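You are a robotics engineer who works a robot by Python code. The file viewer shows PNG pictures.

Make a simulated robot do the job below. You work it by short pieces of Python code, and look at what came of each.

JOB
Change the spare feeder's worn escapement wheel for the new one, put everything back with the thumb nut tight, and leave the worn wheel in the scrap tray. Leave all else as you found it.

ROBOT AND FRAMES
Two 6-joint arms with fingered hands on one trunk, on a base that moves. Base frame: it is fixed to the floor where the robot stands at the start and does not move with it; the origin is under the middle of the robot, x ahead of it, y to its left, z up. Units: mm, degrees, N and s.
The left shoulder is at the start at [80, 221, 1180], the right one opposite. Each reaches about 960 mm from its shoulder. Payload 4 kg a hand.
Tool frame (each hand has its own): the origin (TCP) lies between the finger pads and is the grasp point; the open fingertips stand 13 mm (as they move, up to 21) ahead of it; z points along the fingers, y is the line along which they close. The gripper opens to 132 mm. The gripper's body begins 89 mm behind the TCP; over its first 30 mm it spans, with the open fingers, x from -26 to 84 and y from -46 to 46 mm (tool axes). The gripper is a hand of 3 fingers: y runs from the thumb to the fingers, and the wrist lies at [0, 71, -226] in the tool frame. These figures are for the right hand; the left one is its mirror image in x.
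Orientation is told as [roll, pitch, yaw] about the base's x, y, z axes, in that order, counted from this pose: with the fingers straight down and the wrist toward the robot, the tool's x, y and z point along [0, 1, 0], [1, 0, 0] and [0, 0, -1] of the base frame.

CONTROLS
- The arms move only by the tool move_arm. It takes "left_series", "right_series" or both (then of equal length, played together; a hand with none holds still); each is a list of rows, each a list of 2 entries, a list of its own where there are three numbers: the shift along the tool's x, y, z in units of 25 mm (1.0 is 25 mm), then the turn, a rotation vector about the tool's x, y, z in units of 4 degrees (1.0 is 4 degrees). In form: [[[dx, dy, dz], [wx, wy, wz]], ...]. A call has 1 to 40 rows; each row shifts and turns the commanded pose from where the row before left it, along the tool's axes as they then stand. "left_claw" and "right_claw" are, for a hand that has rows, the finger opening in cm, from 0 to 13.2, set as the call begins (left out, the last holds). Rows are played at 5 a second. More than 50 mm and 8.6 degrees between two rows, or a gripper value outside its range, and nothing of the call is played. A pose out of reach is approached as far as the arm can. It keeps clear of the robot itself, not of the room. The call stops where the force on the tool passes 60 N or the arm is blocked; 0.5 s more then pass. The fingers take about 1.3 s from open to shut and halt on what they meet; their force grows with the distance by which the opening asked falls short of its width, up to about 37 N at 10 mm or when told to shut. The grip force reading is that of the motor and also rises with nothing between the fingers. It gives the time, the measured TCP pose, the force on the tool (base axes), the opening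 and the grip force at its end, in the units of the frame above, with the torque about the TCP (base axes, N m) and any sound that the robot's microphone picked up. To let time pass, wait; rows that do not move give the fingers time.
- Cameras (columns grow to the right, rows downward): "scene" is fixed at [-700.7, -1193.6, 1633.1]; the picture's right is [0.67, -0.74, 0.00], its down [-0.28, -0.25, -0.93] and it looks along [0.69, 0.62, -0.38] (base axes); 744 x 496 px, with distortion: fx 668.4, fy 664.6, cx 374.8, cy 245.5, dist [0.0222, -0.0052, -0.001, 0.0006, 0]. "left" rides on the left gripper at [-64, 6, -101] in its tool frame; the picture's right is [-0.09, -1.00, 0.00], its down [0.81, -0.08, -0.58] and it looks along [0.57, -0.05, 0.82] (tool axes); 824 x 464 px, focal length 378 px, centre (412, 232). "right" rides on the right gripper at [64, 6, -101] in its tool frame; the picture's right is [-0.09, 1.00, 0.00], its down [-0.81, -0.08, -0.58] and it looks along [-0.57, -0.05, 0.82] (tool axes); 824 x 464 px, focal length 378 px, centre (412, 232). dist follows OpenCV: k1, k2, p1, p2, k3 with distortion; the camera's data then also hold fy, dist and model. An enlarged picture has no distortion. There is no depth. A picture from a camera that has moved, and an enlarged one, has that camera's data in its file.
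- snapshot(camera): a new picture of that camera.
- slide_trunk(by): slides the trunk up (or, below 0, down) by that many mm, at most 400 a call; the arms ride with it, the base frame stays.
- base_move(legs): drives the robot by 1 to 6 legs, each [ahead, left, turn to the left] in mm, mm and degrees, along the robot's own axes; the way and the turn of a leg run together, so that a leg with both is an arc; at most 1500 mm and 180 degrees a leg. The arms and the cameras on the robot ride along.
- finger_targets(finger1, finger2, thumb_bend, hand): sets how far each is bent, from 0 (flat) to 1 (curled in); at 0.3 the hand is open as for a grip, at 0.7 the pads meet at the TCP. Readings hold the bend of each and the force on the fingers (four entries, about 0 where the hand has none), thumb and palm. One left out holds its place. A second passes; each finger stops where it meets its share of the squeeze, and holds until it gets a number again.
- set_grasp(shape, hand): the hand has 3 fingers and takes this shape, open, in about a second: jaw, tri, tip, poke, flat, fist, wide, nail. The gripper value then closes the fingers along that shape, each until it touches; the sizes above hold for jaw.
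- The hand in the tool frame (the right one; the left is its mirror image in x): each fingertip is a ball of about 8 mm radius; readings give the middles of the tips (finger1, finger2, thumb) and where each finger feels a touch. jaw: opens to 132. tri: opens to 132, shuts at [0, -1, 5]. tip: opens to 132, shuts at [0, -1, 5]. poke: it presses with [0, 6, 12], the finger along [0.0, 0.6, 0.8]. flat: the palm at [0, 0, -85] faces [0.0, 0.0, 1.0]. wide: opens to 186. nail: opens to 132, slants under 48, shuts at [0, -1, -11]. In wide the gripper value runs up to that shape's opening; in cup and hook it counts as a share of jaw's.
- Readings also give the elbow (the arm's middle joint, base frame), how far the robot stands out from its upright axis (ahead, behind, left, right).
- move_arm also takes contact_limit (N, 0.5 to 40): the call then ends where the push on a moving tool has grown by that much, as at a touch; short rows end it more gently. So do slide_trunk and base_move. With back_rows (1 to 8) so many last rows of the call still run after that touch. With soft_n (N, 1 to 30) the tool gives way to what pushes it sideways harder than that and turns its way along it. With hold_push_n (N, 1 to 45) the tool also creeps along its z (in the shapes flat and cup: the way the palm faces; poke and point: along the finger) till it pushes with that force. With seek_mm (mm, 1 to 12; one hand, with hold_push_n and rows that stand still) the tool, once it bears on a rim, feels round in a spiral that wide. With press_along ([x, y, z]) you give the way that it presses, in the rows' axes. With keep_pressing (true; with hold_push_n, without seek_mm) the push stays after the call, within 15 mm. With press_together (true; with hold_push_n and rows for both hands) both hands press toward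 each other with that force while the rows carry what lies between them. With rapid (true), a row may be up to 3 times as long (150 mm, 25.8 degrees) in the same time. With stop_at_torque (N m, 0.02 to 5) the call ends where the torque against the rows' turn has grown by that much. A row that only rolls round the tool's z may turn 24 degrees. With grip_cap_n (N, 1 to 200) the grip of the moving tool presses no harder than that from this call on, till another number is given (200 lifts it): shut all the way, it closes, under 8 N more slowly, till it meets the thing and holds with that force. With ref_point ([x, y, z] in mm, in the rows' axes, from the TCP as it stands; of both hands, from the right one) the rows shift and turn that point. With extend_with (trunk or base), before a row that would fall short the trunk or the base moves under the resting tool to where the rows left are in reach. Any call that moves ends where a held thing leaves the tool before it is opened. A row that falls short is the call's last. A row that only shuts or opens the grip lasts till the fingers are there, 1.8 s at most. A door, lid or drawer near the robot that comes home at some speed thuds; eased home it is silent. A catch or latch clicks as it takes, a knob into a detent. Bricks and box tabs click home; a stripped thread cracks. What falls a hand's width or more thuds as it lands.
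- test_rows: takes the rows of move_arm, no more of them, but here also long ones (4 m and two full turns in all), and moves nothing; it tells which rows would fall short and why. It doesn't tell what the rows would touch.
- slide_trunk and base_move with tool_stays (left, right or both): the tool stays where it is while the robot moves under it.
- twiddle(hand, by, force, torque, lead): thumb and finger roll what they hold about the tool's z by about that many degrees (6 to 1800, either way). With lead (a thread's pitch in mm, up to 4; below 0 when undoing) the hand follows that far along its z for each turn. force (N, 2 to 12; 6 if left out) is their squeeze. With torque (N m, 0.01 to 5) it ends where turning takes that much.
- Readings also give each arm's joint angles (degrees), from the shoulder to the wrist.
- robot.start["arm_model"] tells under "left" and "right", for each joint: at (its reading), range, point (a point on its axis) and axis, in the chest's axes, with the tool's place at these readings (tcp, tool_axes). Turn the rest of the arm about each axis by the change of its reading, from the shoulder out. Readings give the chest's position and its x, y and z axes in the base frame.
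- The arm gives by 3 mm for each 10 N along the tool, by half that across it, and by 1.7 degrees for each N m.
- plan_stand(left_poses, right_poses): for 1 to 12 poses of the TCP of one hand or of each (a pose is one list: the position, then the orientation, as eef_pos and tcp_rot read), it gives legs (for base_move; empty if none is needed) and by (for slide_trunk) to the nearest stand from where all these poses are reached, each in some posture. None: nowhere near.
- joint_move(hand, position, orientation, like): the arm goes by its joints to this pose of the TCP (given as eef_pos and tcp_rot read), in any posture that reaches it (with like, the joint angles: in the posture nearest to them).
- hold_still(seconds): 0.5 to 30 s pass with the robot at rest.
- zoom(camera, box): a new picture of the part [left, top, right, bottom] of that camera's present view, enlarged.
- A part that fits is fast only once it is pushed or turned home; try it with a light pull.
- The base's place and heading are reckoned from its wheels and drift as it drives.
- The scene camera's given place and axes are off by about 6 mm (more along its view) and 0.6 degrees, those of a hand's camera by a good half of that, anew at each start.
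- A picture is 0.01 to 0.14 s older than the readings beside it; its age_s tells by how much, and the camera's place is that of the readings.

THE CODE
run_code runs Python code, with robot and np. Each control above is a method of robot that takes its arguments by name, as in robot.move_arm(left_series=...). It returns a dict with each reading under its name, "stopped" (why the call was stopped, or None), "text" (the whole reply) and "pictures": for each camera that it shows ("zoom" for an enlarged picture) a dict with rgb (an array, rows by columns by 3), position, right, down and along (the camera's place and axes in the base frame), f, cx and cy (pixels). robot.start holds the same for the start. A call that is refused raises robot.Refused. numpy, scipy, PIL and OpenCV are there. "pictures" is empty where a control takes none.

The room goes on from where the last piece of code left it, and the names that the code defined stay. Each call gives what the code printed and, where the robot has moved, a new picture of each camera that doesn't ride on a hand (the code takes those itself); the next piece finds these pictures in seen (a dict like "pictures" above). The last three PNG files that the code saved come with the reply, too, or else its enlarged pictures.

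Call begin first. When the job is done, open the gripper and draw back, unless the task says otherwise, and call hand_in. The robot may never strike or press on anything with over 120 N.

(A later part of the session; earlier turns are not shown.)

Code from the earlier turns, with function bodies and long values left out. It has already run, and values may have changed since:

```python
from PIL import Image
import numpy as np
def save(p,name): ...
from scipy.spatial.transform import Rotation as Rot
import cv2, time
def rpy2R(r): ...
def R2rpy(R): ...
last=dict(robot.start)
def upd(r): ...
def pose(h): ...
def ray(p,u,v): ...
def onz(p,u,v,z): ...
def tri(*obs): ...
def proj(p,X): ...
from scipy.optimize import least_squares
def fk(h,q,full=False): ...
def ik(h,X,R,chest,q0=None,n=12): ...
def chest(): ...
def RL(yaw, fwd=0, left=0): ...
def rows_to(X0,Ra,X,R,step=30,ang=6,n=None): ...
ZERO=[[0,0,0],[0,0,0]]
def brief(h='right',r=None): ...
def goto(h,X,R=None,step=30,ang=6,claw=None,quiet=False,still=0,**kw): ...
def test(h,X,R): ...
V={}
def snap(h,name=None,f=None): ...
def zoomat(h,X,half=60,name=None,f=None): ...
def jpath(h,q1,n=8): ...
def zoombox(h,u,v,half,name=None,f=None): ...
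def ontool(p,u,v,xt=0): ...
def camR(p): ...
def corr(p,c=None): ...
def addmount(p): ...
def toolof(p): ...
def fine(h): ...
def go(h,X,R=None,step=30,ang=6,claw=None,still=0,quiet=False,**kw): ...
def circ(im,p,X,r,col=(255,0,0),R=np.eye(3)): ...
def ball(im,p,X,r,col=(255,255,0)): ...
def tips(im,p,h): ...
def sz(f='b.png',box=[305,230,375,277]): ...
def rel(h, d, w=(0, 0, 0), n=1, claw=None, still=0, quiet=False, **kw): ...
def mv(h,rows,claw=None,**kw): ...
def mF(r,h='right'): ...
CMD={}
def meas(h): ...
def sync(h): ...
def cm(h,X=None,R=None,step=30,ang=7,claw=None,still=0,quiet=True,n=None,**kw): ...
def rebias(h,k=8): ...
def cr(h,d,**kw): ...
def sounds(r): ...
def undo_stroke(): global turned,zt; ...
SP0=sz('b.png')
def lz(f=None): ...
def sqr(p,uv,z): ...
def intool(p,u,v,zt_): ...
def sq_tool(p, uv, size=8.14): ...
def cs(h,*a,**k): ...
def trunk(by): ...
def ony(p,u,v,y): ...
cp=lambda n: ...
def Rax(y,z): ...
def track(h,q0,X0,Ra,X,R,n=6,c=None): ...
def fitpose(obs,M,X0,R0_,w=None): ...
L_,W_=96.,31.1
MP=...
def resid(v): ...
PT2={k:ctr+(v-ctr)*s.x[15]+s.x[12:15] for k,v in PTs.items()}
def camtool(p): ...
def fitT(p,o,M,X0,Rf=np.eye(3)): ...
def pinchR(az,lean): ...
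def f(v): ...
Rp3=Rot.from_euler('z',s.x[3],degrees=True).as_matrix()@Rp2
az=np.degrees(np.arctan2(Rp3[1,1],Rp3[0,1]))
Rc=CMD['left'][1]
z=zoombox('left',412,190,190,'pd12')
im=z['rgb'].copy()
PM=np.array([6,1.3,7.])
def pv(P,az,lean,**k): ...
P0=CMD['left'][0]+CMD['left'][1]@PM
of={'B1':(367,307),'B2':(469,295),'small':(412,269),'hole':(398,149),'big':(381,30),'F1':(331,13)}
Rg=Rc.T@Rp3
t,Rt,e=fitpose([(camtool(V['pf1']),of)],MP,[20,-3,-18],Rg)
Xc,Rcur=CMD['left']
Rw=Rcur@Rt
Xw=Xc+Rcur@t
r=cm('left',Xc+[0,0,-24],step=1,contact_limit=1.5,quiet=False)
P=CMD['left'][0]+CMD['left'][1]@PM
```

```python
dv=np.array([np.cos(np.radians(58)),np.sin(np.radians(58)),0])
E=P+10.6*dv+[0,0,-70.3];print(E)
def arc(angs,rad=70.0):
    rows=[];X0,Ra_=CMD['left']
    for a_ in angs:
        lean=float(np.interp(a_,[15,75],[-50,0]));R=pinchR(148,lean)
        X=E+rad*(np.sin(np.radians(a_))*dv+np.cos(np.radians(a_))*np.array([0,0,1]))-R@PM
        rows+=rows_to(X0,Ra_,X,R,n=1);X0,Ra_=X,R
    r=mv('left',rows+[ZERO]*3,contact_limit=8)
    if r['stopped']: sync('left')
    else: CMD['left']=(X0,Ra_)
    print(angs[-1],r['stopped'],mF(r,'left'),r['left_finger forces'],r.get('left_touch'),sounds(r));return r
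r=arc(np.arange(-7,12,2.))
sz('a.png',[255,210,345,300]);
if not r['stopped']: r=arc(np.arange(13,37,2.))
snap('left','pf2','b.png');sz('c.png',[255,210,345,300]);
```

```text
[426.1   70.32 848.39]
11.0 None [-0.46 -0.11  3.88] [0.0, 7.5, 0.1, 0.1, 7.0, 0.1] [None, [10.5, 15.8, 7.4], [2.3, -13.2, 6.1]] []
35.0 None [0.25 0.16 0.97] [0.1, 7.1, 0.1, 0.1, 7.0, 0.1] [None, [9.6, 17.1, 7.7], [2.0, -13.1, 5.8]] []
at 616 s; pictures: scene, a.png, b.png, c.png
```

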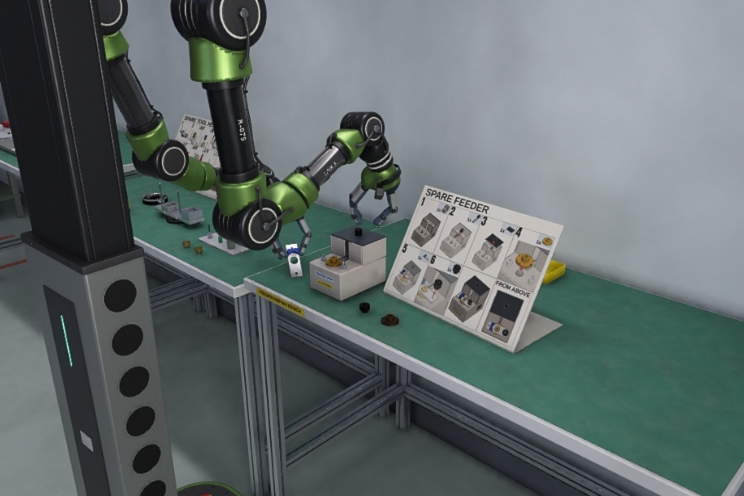

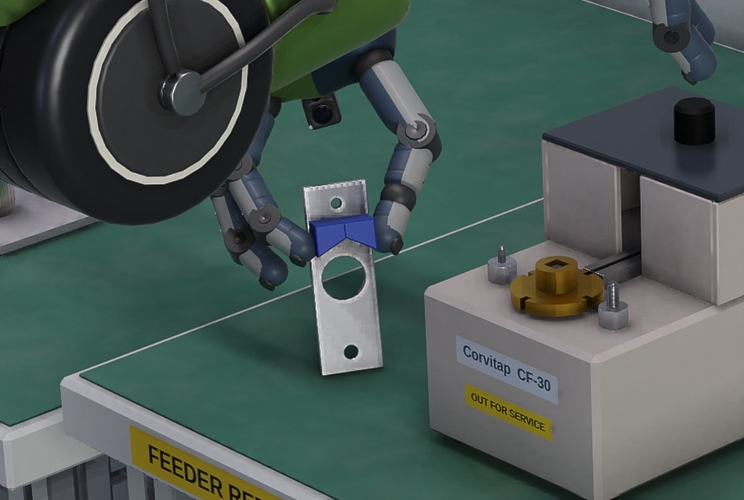

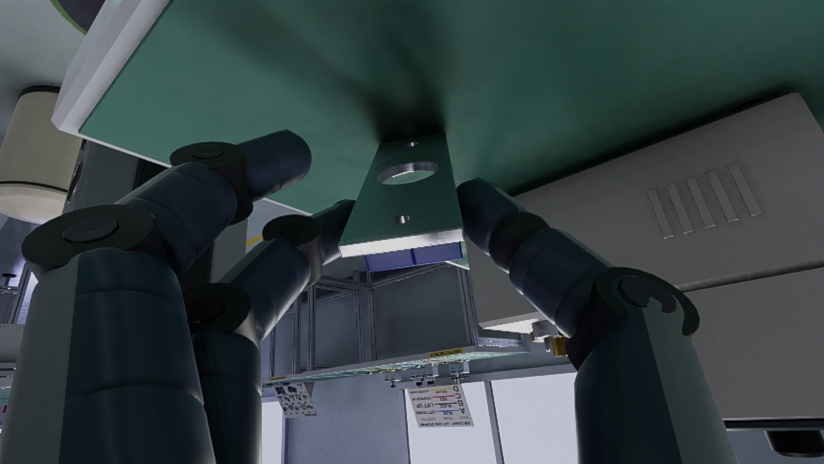

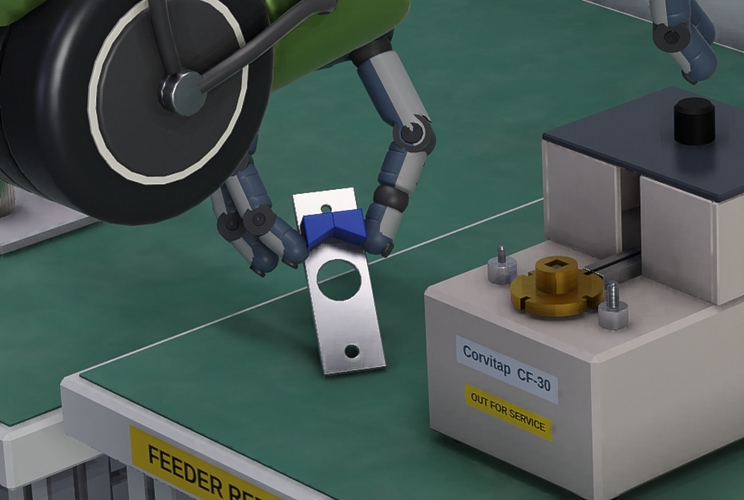

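```python
r=arc(np.arange(37,76,2.5))
sz('a.png',[255,210,345,300])
r=cm('left',CMD['left'][0]+[0,0,-12],step=0.8,contact_limit=2.5,quiet=False);print(r.get('left_touch'))
print(CMD['left'][0]+CMD['left'][1]@PM)
sz('b.png',[265,240,325,280])
cs('left',CMD['left'][0]+[0,0,0.8])
r=upd(robot.finger_targets(finger2=0.56,thumb_bend=0.56,hand='left'));print(sounds(r))
cs('left',CMD['left'][0]+[0,0,45],step=6,still=2)
snap('left','pf3','c.png');
```

```text
74.5 None [0.33 0.14 0.1 ] [0.1, 6.9, 0.0, 0.0, 6.8, 0.0] [None, [10.2, 16.6, 7.6], [1.6, -13.2, 6.0]] []
t 623.1 left pos [466.6, 130.7, 867.7] rot [0.4, 0.2, 132.5] F [-0.4, 0.6, -0.3] T [-0.01, 0.05, -0.04] open 45.9 grip 7.0 q [-4.8, 4.8, 0.0, 73.3, 34.2, -51.7, 122.4] stopped stopped in row 12 (left hand): the force on the tool changed by as much as was asked; the commanded pose now lies on the row's line, as far along as the tool got
    ["left joints allow a turn about the tool's z of: [320.0, -30.0]", "stopped in row 12 (left hand): the force on the tool changed by as much as was asked; the commanded pose now lies on the row's line, as far along as the tool got"]
[None, [10.4, 16.4, 7.1], [1.8, -12.6, 6.0]]
[461.58 126.67 860.5 ]
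[]
at 627 s; pictures: scene, a.png, b.png, c.png
```

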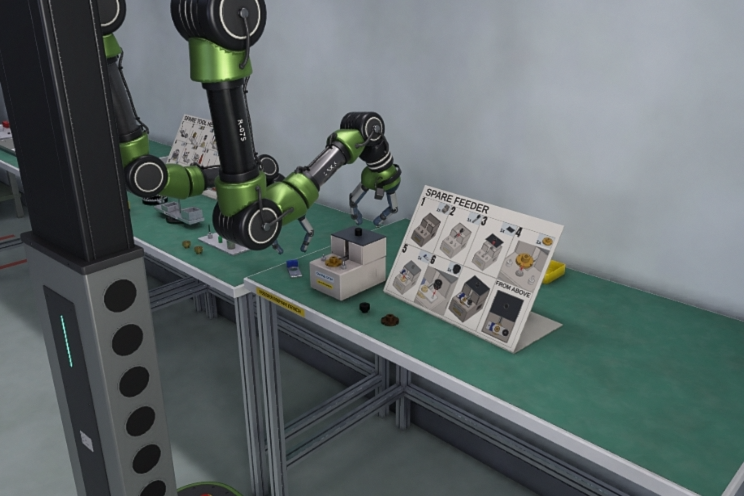

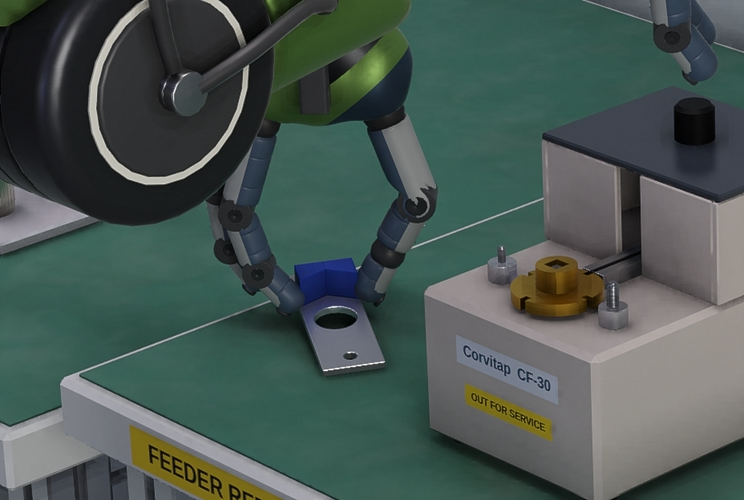

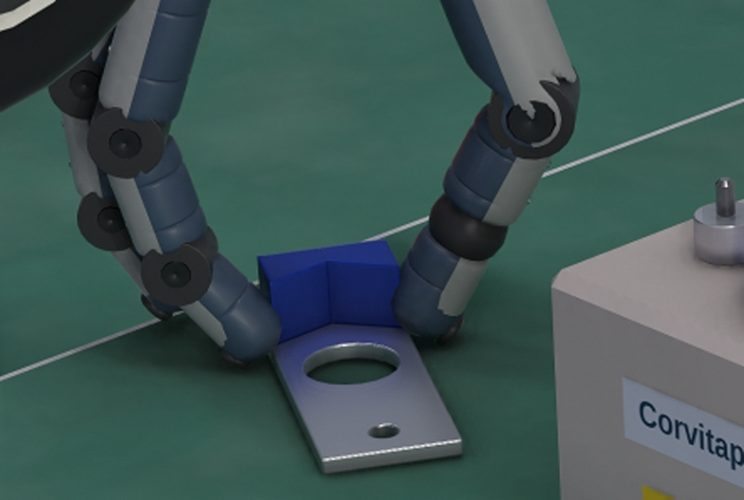

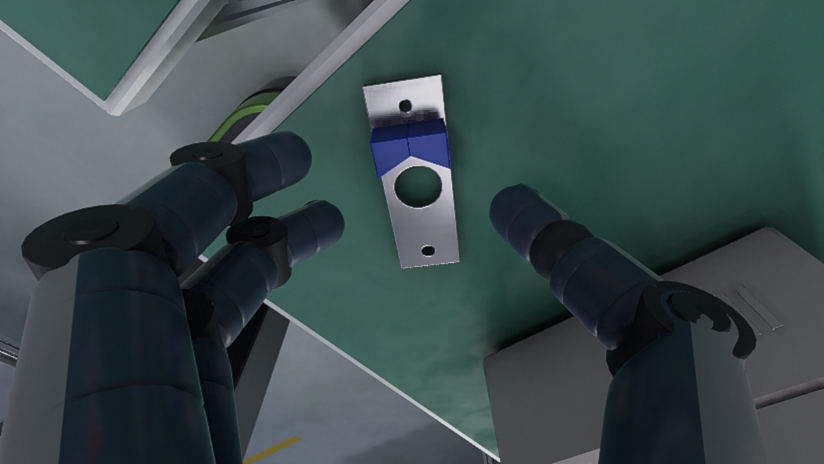

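```python
MU={'B+':(W_/2,0,0),'B-':(-W_/2,0,0),'F+':(W_/2,-L_,0),'F-':(-W_/2,-L_,0),'small':(0,-9.7,0),'hole':(0,-48,0),'big':(0,-86.3,0),
    'bk+':(14.9,-17,-16),'bk-':(-14.9,-17,-16),'fr+':(14.9,-32.7,-16),'fr-':(-14.9,-32.7,-16),'V':(0,-24.9,-16)}
def fit4(pic,o,M,yaw0,X0):
    p=camtool(pic);Xc,Rc=CMD[pic['hand']]
    def f(v):
        R=Rc.T@RL(v[3]);return np.concatenate([proj(p,v[:3]+R@np.array(M[k],float))-uv for k,uv in o.items()])
    s=least_squares(f,np.r_[Rc.T@(np.array(X0)-Xc),yaw0]);return Xc+Rc@s.x[:3],s.x[3],np.sqrt(np.mean(s.fun**2))
Xu,yu,e=fit4(V['pf3'],{'B+':(362,87),'B-':(442,75),'F+':(401,268),'F-':(459,262),'small':(405.5,105.5),'hole':(418,186),'big':(428,251)},MU,58,[475,150,852]);print(Xu,yu,e)
RU=RL(yu);GB=np.array([0,-21.5,-12.3-4.8])
XU=Xu+RU@GB;print(XU)
q=track('left',last['left_joint angles'],*CMD['left'],XU+[0,0,35],RU,3)
q=track('left',q,XU+[0,0,35],RU,XU,RU,1)
q=track('left',q,XU,RU,np.array([440,90,1000.]),RL(87.5),3)
upd(robot.set_grasp(shape='jaw',hand='left'))
cs('left',XU+[0,0,35],RU,step=10,ang=6,claw=2.0,still=3,quiet=False)
z=zoombox('left',412,190,150,'pu1');im=z['rgb'].copy();tips(im,z,'left')
for k in MU: cv2.circle(im,tuple(proj(corr(z),Xu+RU@np.array(MU[k])).round().astype(int).tolist()),2,(255,0,0),-1)
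Image.fromarray(im).save('a.png');sz('b.png',[265,235,325,280]);
```

```text
[479.27 153.11 854.23] 56.310791309064115 0.5808808494543187
[467.34 135.22 871.33]
   0.33 [ -3.   8.   0.  77.  39. -74. 102.] wr [ 447.  200. 1136.] el [ 110.  215. 1204.]
   0.67 [ -2.  13.   0.  70.  40. -89.  81.] wr [ 478.  204. 1134.] el [ 143.  215. 1214.]
   1.0 [  -3.   18.    0.   62.   34. -101.   60.] wr [ 507.  194. 1132.] el [ 176.  211. 1227.]
   1.0 [ -3.  21.   0.  52.  34. -95.  56.] wr [ 507.  194. 1097.] el [ 191.  210. 1234.]
   0.33 [ -4.  14.   0.  69.  38. -97.  71.] wr [ 486.  185. 1140.] el [ 152.  210. 1217.]
   0.67 [ -6.  10.   0.  82.  40. -96.  86.] wr [ 465.  174. 1183.] el [ 124.  209. 1208.]
   1.0 [ -8.   7.   0.  94.  40. -94. 101.] wr [ 443.  161. 1226.] el [ 103.  208. 1203.]
t 631.3 left pos [467.1, 137.1, 906.0] rot [-0.1, -0.1, 56.5] F [0.6, 1.1, 0.3] T [-0.04, -0.03, -0.01] open 21.4 grip 0.0 q [-2.7, 17.7, 0.0, 62.9, 34.3, -101.2, 59.9] stopped None
    ["left joints allow a turn about the tool's z of: [50.0, -100.0]"]
    res [ 0.15  1.58 -0.18  0.02 -0.19  0.22] meanF [-0.07, 0.07, -0.3] ff [0.0, 0.0, 0.0, 0.2, 0.0, 0.1]
at 631 s; pictures: scene, a.png, b.png
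```

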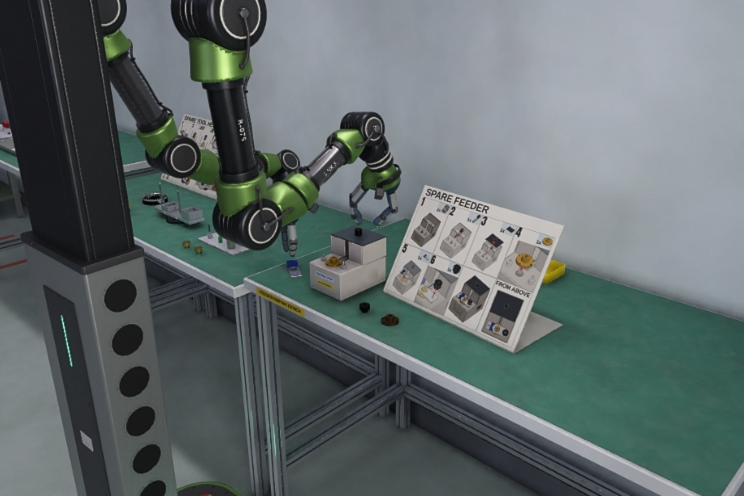

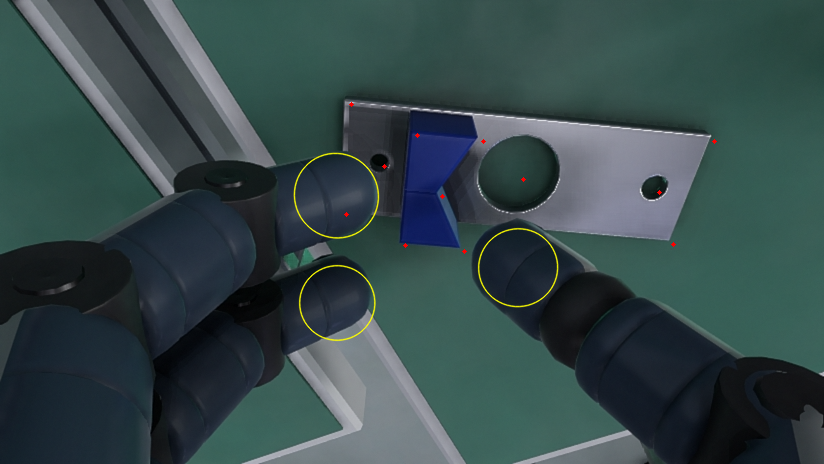

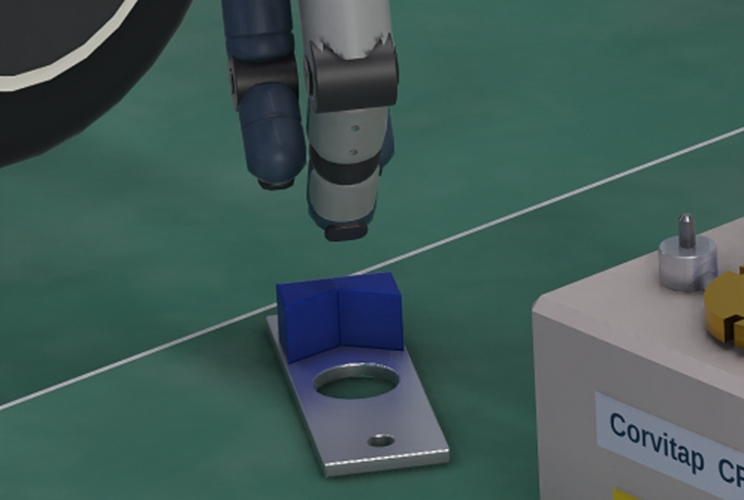

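```python
Xu,yu,e=fit4(V['pu1'],{'B-':(345,102),'F-':(711,136),'F+':(668,239),'small':(379.5,162),'hole':(518.5,174),'big':(654,188),'bk-':(410,132),'bk+':(401,243),'fr-':(477,137),'fr+':(460,247),'V':(437,192)},MU,yu,Xu);print(Xu,yu,e)
RU=RL(yu);XU=Xu+RU@GB;print(XU)
cs('left',XU+[0,0,8],RU,step=4,claw=1.6,still=2,contact_limit=2.5)
r=cm('left',XU+[0,0,-4],RU,step=0.7,still=2,contact_limit=1.8,quiet=False);print(r.get('left_touch'),r['left_fingertips'],CMD['left'][0])
z=zoombox('left',412,210,150,'pu2');im=z['rgb'].copy();tips(im,z,'left')
Image.fromarray(im).save('a.png');sz('b.png',[265,235,325,280]);
```

```text
[479.8  152.68 853.81] 56.42737790466851 0.6796577475920292
[467.91 134.77 870.91]
t 637.3 left pos [467.2, 134.8, 868.7] rot [-0.1, -0.1, 56.5] F [-0.7, 0.5, 0.2] T [-0.01, -0.05, -0.01] open 15.5 grip 0.0 q [-2.7, 20.4, 0.0, 52.4, 33.7, -94.6, 55.5] stopped stopped in row 18 (left hand): the force on the tool changed by as much as was asked; the commanded pose now lies on the row's line, as far along as the tool got
    ["left joints allow a turn about the tool's z of: [240.0, -100.0]", "stopped in row 18 (left hand): the force on the tool changed by as much as was asked; the commanded pose now lies on the row's line, as far along as the tool got"]
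None [[-12.4, 15.9, 5.6], [12.0, 15.9, 4.9], [0.1, -17.2, 3.8]] [467.56 135.01 868.48]
at 637 s; pictures: scene, a.png, b.png
```

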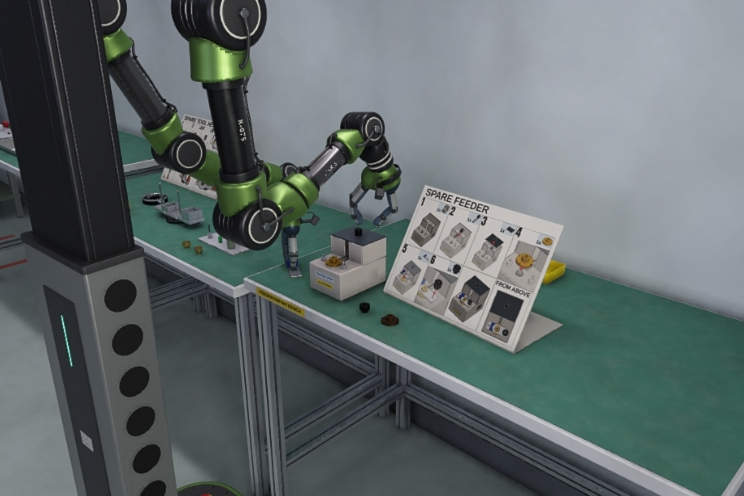

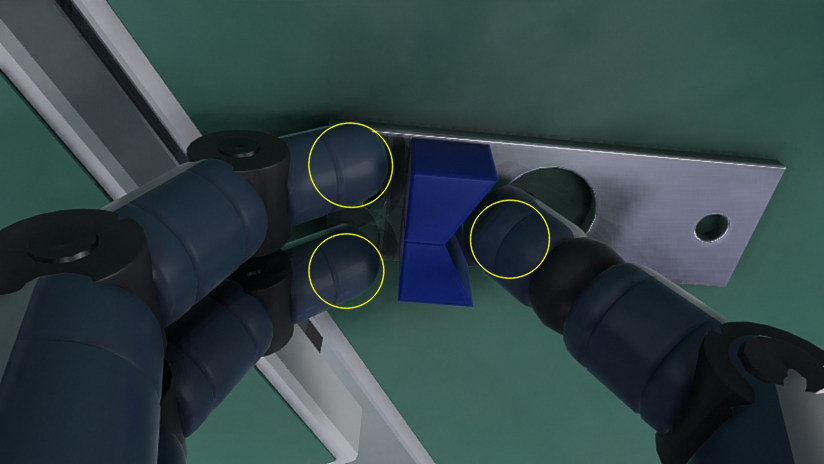

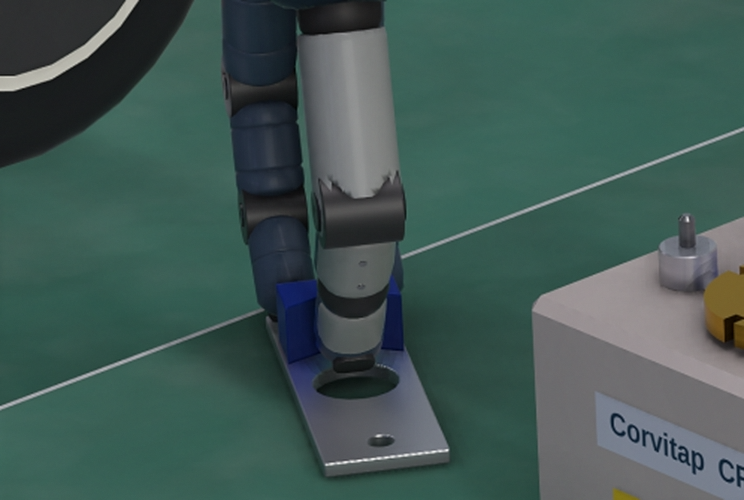

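```python
cs('left',CMD['left'][0]+[0,0,1.3],still=1)
r=mv('left',[ZERO]*8,claw=0,grip_cap_n=8);print(r.get('left_touch'),r['left_fingertips'],r['left_finger forces'],mF(r,'left'),r['left_opening'])
zoombox('left',412,210,150,'pu3','a.png')
r=cs('left',CMD['left'][0]+[0,0,15],step=3,still=5);print(r.get('left_touch'),r['left_fingertips'],r['left_finger forces'],mF(r,'left'),r['left_opening'])
zoombox('left',412,210,150,'pu4','b.png');sz('c.png',[265,235,325,280]);
```

```text
[[-12.0, 5.3, 4.2], [11.7, 5.8, 5.4], [-0.6, -5.2, 4.6]] [[-12.3, 11.6, 4.8], [12.0, 11.0, 5.3], [0.2, -11.1, 3.5]] [4.0, 3.7, 0.1, 0.0, 7.6, 0.1] [0.18 0.01 0.06] 5.7
[[-12.2, 4.8, 5.5], [10.5, 5.5, 4.5], [0.0, -5.2, 4.0]] [[-12.3, 11.6, 4.8], [12.0, 11.0, 5.3], [0.2, -11.1, 3.5]] [3.9, 3.6, 0.1, 0.0, 7.4, 0.0] [-0.3   0.08 -0.47] 5.9
at 642 s; pictures: scene, a.png, b.png, c.png
```

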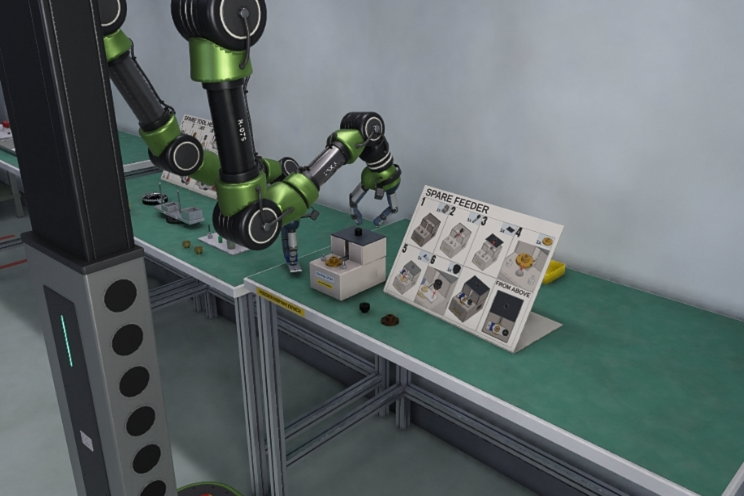

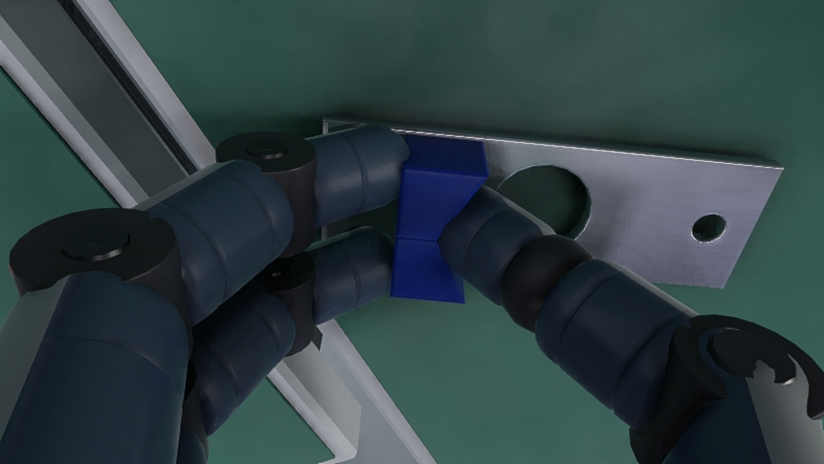

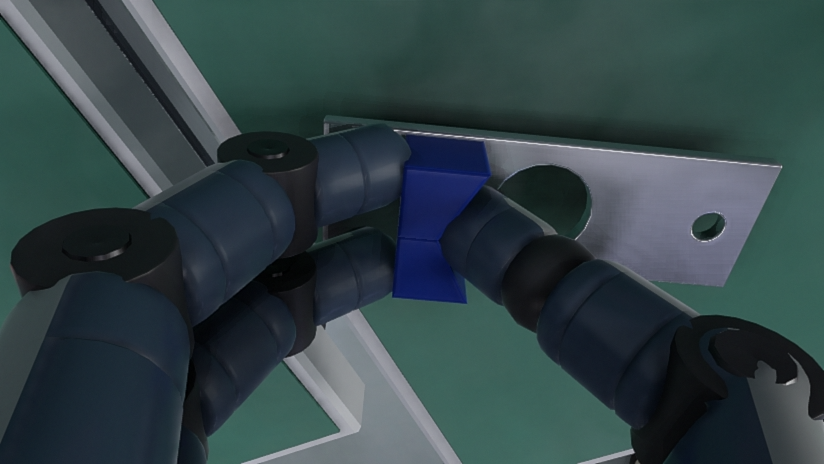

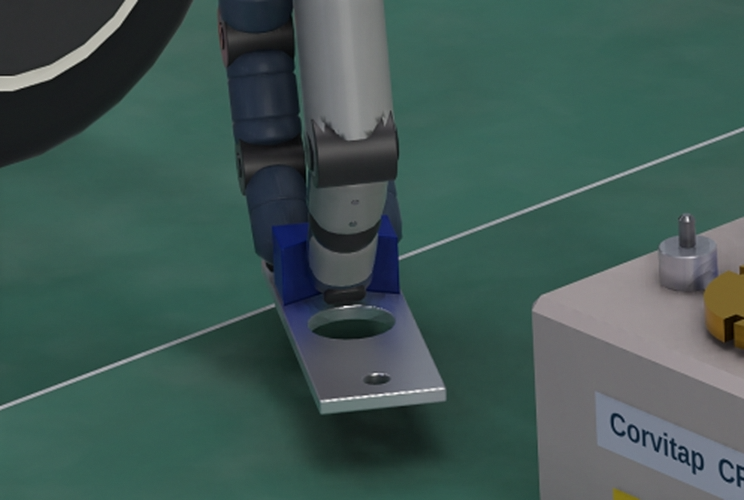

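```python
ou={'B-':(324,121),'F-':(781,166),'F+':(723,285),'big':(708.5,226.5),'bk-':(404,171),'bk+':(393,297),'fr-':(489,175),'fr+':(466,302),'V':(440,240)}
tP,RPt,e=fitpose([(camtool(V['pu4']),ou)],MU,[0,21,17],np.eye(3));print(tP,np.degrees(Rot.from_matrix(RPt).as_rotvec()),e)
ou3={'B-':(322,123),'F-':(783,168),'F+':(723,288),'big':(709,228),'bk-':(402,170),'bk+':(392,296),'fr-':(487,175),'fr+':(465,302),'V':(438,239)}
tP3,RPt3,e=fitpose([(camtool(V['pu3']),ou3)],MU,[0,21,17],np.eye(3));print(tP3,np.degrees(Rot.from_matrix(RPt3).as_rotvec()),e)
PCen=np.mean([PT2[k] for k in ('pFL','pBL','pFR','pBR')],0);print(PCen)
RF=RL(87.5);RT=RF@RPt.T@RPt3 if False else RF@Rot.from_rotvec([0,0,-Rot.from_matrix(RPt).as_rotvec()[2]]).as_matrix()
XT=PCen-RT@(tP+RPt@np.array(MU['hole']));print(XT)
cs('right',[400,-250,1010],RL(150,0,35),step=20,claw=13.2)
cs('left',[450,110,1000],RL(70),step=15,ang=4)
cs('left',XT+[0,0,45],RT,step=15,ang=4)
cs('left',XT+[0,0,17],RT,step=4,still=2,contact_limit=2.5,quiet=False)
zoombox('left',412,210,150,'pu5','a.png');s1=sz('b.png',[312,241,358,272])
zoomat('right',PCen+[0,-10,8],50,'ro1','c.png');
```

```text
[-0.64 22.33 16.39] [ 1.02 -0.56 -0.16] 1.0889733939007011
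[-0.39 22.47 16.85] [ 1.8  -0.18 -0.29] 0.9685350777249552
[430.13 -69.17 940.94]
[430.54 -43.5  956.48]
t 651.3 left pos [431.8, -42.2, 972.5] rot [0.3, 0.0, 87.6] F [0.2, -0.4, -0.4] T [0.02, -0.04, 0.0] open 5.8 grip 8.2 q [-24.7, 11.1, 0.0, 83.3, 37.2, -79.5, 110.5] stopped None
    ["left joints allow a turn about the tool's z of: [60.0, -50.0]"]
    res [ 1.37  0.91 -1.13  0.08  0.38  0.2 ] meanF [-0.35, -0.01, -0.6] ff [4.7, 3.4, 0.1, 0.0, 8.4, 0.0]
at 651 s; pictures: scene, a.png, b.png, c.png
```

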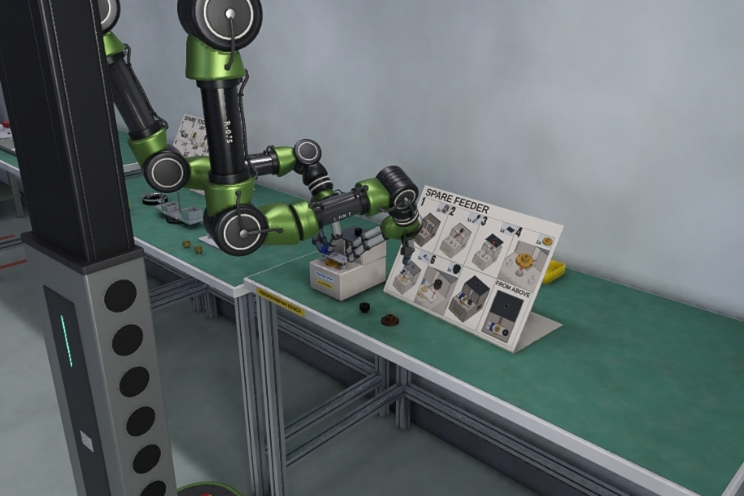

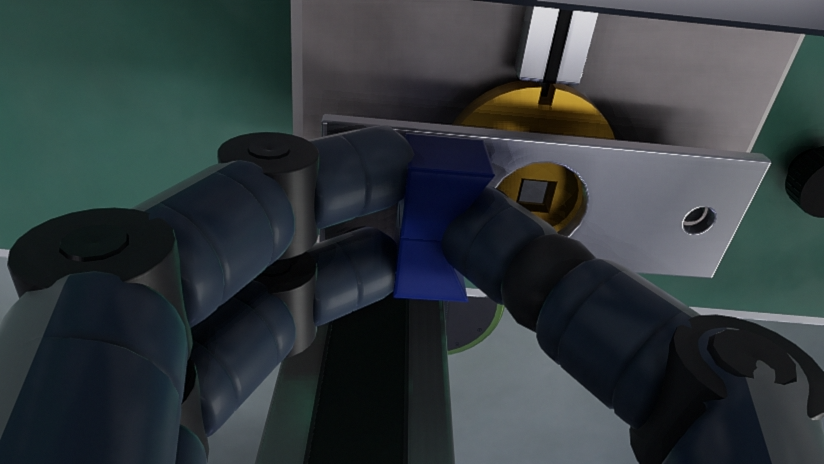

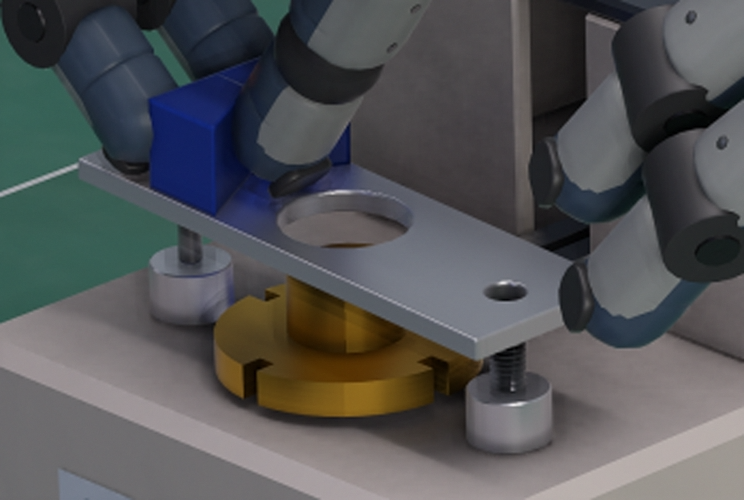

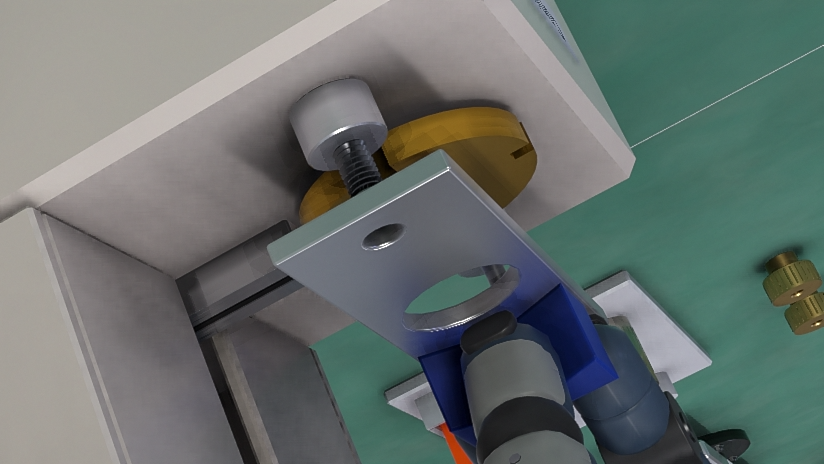

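```python
def reloff(obs,z0):
    rs=[]
    for p,a,b in obs:
        S=onz(p,*a,z0);q=dict(p);q['position']=np.array(p['position'])-S;rs.append((q,*b))
    return tri(*rs)
print('stud',reloff([(s1,(509.5,387),(506,291)),(cp('ro1'),(346,146),(383,236))],937.5))
print('pin axis px',191,'hub',346)
ou5={'B-':(322,120),'F-':(769,163),'F+':(712,277),'big':(699,220.5),'bk-':(407,171),'bk+':(394,297),'fr-':(493,175),'fr+':(467,301),'V':(442,240)}
t5,R5,e=fitpose([(camtool(V['pu5']),ou5)],MU,tP,RPt);print(t5,np.degrees(Rot.from_matrix(R5).as_rotvec()),e)
Xc,Rc=CMD['left']
for k in ('small','hole','big'): print(k,Xc+Rc@(t5+R5@np.array(MU[k])))
print('shaft seen',Xc+Rc@(lambda o,d:o+d*((Rc.T@(PT2['hub']-Xc))[2]-o[2])/d[2])(*ray(camtool(V['pu5']),536.5,195)))
print('slot dir',onz(cp('pu5'),521,77,936),onz(cp('pu5'),581,82,936),onz(cp('pu5'),565,12,936),onz(cp('pu5'),550,80,936))
print('right view corners',[ony(cp('ro1'),*uv,-117) for uv in ((273,263),(450,167))])
```

```text
stud (array([ 0.6 ,  0.99, 16.62]), [0.17, 0.17])
pin axis px 191 hub 346
[-1.48 22.83 14.78] [-2.24 -1.24  0.83] 1.0565984909309487
small [432.5  -30.44 958.32]
hole [430.19 -68.64 956.82]
big [ 427.87 -106.85  955.32]
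shaft seen [428.35 -70.61 947.04]
slot dir [454.47 -63.81 936.  ] [454.05 -77.71 936.  ] [468.73 -71.01 936.  ] [454.14 -70.53 936.  ]
right view corners [array([ 444.14, -117.  ,  954.32]), array([ 412.13, -117.  ,  955.02])]
at 651 s; pictures: none, as the robot has not moved
```

```python
Hs=Xc+Rc@(t5+R5@np.array(MU['big']))
dR=Rot.from_euler('z',1.0,degrees=True).as_matrix()@Rot.from_rotvec(np.radians(-2.7)*np.array([1,-0.044,0])).as_matrix()
cs('left',Hs+dR@(Xc-Hs)+[-0.6,-1.0,0],dR@Rc,n=3,still=2,contact_limit=2.5,quiet=False)
zoombox('left',412,210,150,'pu6','a.png');s1=sz('b.png',[312,241,358,272])
zoomat('right',PCen+[0,-10,8],50,'ro2','c.png');
```

```text
t 652.7 left pos [429.4, -43.1, 970.0] rot [0.4, 2.8, 88.5] F [0.4, -0.2, -1.1] T [0.02, -0.01, 0.01] open 5.8 grip 7.7 q [-23.6, 10.0, 0.0, 83.6, 40.0, -78.0, 109.3] stopped None
    ["left joints allow a turn about the tool's z of: [70.0, -50.0]"]
    res [ 0.83  0.79 -1.18 -0.04  0.37  0.14] meanF [-0.01, 0.15, -0.3] ff [3.9, 3.4, 0.0, 0.0, 7.7, 0.1]
at 653 s; pictures: scene, a.png, b.png, c.png
```

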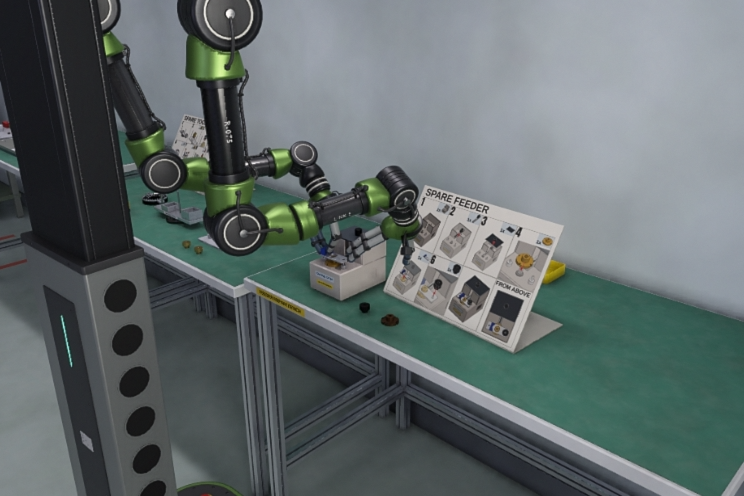

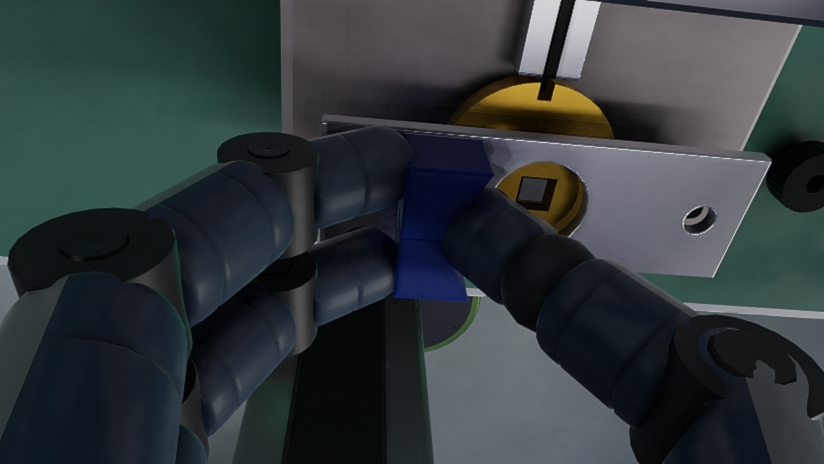

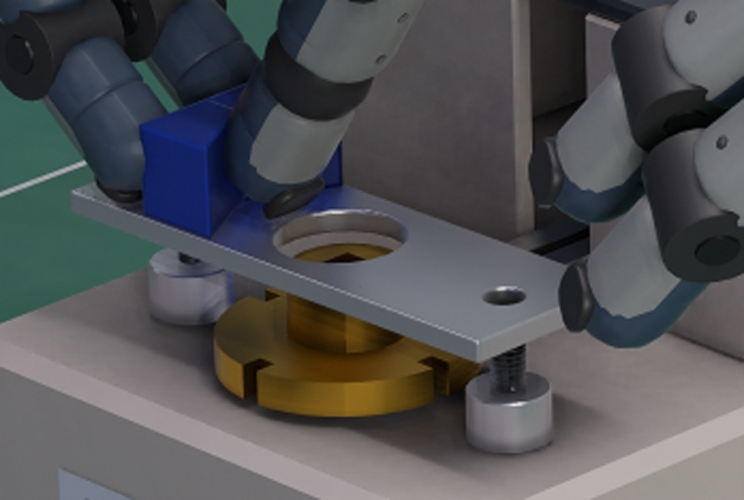

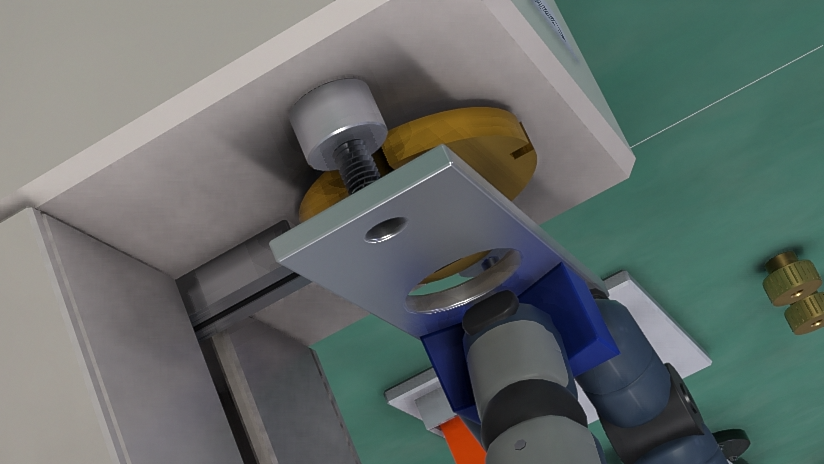

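```python
d,e=reloff([(s1,(509.5,387),(504.5,296)),(cp('ro2'),(346,146),(385,229.5))],937.5);print(d,e)
cs('left',CMD['left'][0]-[d[0],d[1],0],n=1,still=1)
r=cm('left',CMD['left'][0]+[0,0,-4.5],step=0.7,still=2,contact_limit=2,quiet=False)
zoombox('left',412,210,150,'pu7','a.png');s1=sz('b.png',[312,241,358,272])
zoomat('right',PCen+[0,-10,8],50,'ro3','c.png');
```

```text
[-0.25  0.49 16.09] [0.1, 0.1]
t 655.2 left pos [429.7, -42.3, 965.8] rot [0.4, 2.8, 88.5] F [-0.3, -0.5, 0.0] T [0.0, 0.0, -0.02] open 5.8 grip 8.3 q [-23.7, 10.1, 0.0, 82.8, 40.1, -77.5, 108.9] stopped None
    ["left joints allow a turn about the tool's z of: [70.0, -50.0]"]
    res [ 0.45  1.44 -0.65  0.01  0.39  0.13] meanF [0.1, 0.1, 0.43] ff [3.8, 3.5, 0.0, 0.1, 7.5, 0.0]
at 655 s; pictures: scene, a.png, b.png, c.png
```

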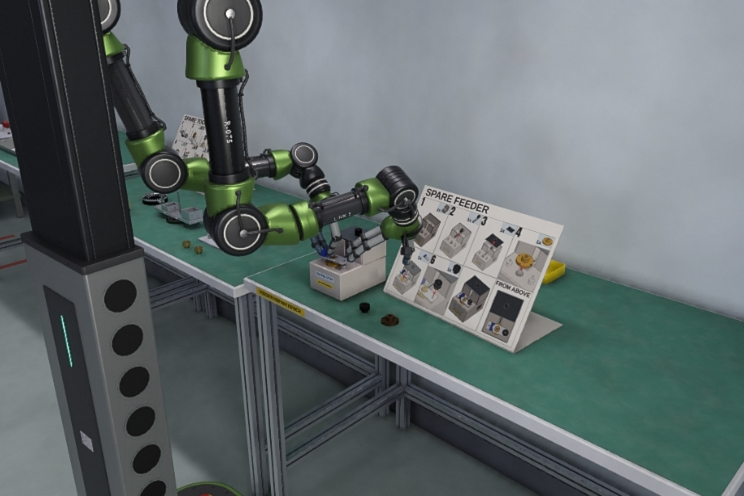

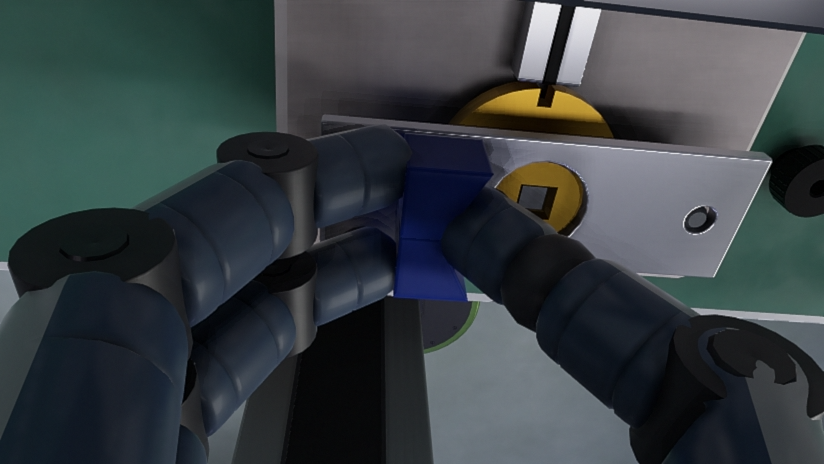

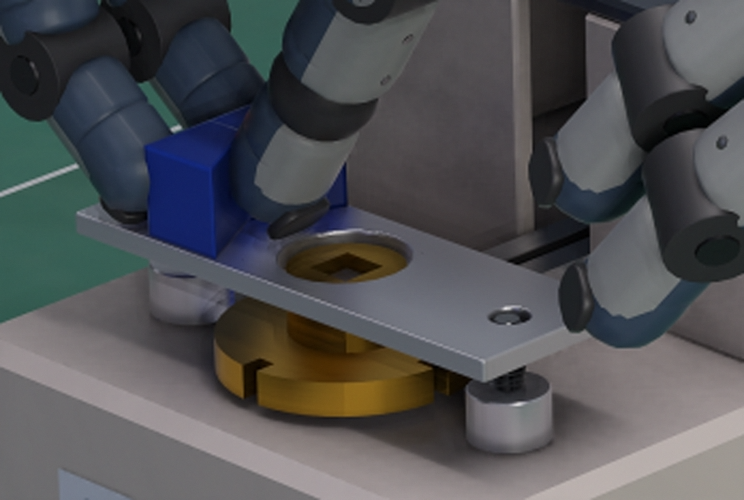

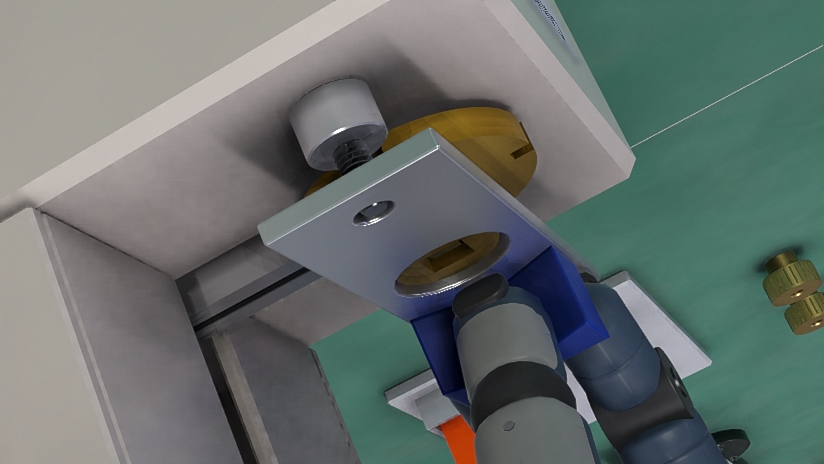

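```python
z0=CMD['left'][0][2]
r=cm('left',CMD['left'][0]+[0,0,-10],step=0.6,still=2,contact_limit=2.2,quiet=False);print(z0-CMD['left'][0][2],r.get('left_touch'))
zoombox('left',412,210,150,'pu8','a.png');s1=sz('b.png',[312,241,358,272])
zoomat('right',PCen+[0,-10,8],50,'ro4','c.png');
```

```text
t 658.2 left pos [430.0, -43.1, 960.3] rot [0.4, 2.8, 88.5] F [0.4, 0.4, -0.4] T [0.03, -0.01, -0.03] open 5.7 grip 8.2 q [-23.7, 10.2, 0.0, 81.8, 40.2, -76.8, 108.3] stopped stopped in row 13 (left hand): the force on the tool changed by as much as was asked; the commanded pose now lies on the row's line, as far along as the tool got
    ["left joints allow a turn about the tool's z of: [70.0, -50.0]", "stopped in row 13 (left hand): the force on the tool changed by as much as was asked; the commanded pose now lies on the row's line, as far along as the tool got"]
5.832271159637003 [[-11.3, 4.6, 4.9], [11.2, 5.3, 4.5], [-0.6, -5.1, 4.2]]
at 658 s; pictures: scene, a.png, b.png, c.png
```

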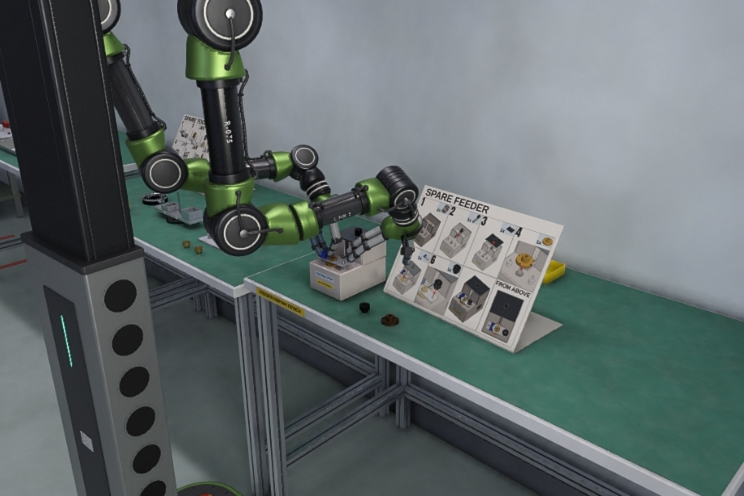

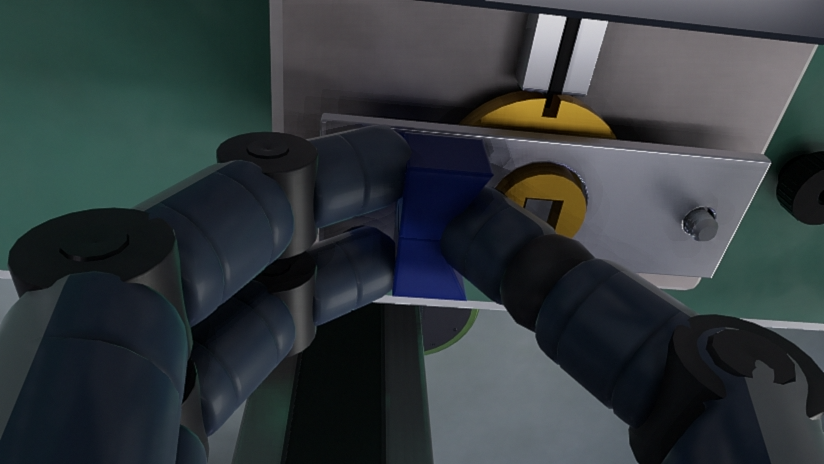

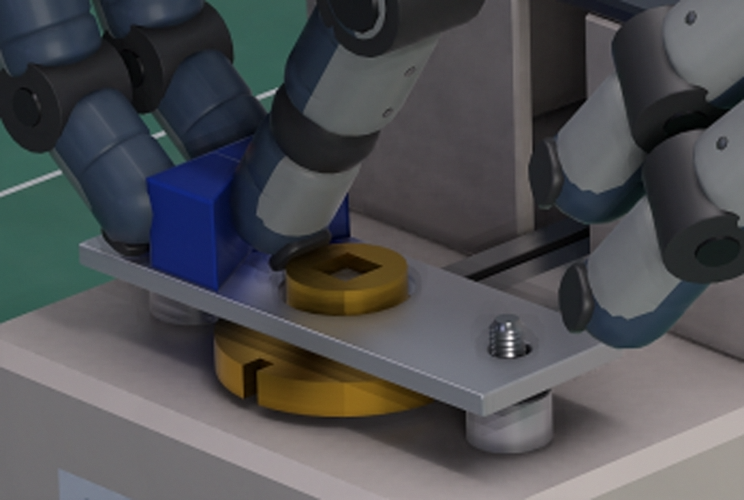

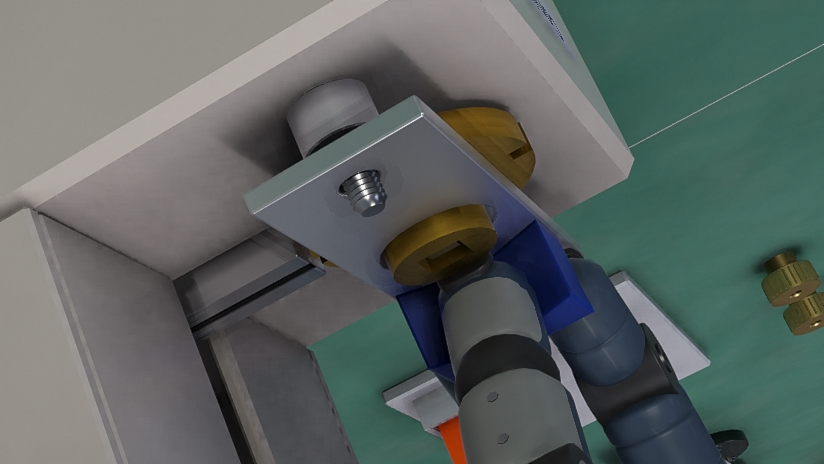

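```python
r=mv('left',[ZERO]*4,claw=1.3);print(sounds(r))
cs('left',CMD['left'][0]+[0,0,30],step=4)
cs('left',[430,-70,1005],RL(87.5),step=8,claw=10.6,still=5)
z=zoomat('left',np.array([430,-70,945.]),110,'lpz','a.png')
s1=sz('b.png');Image.fromarray(np.hstack([SP0['rgb'],s1['rgb']])).save('b.png')
zoomat('right',PCen+[0,-10,8],50,'ro5','c.png');
```

```text
[]
at 664 s; pictures: scene, a.png, b.png, c.png
```

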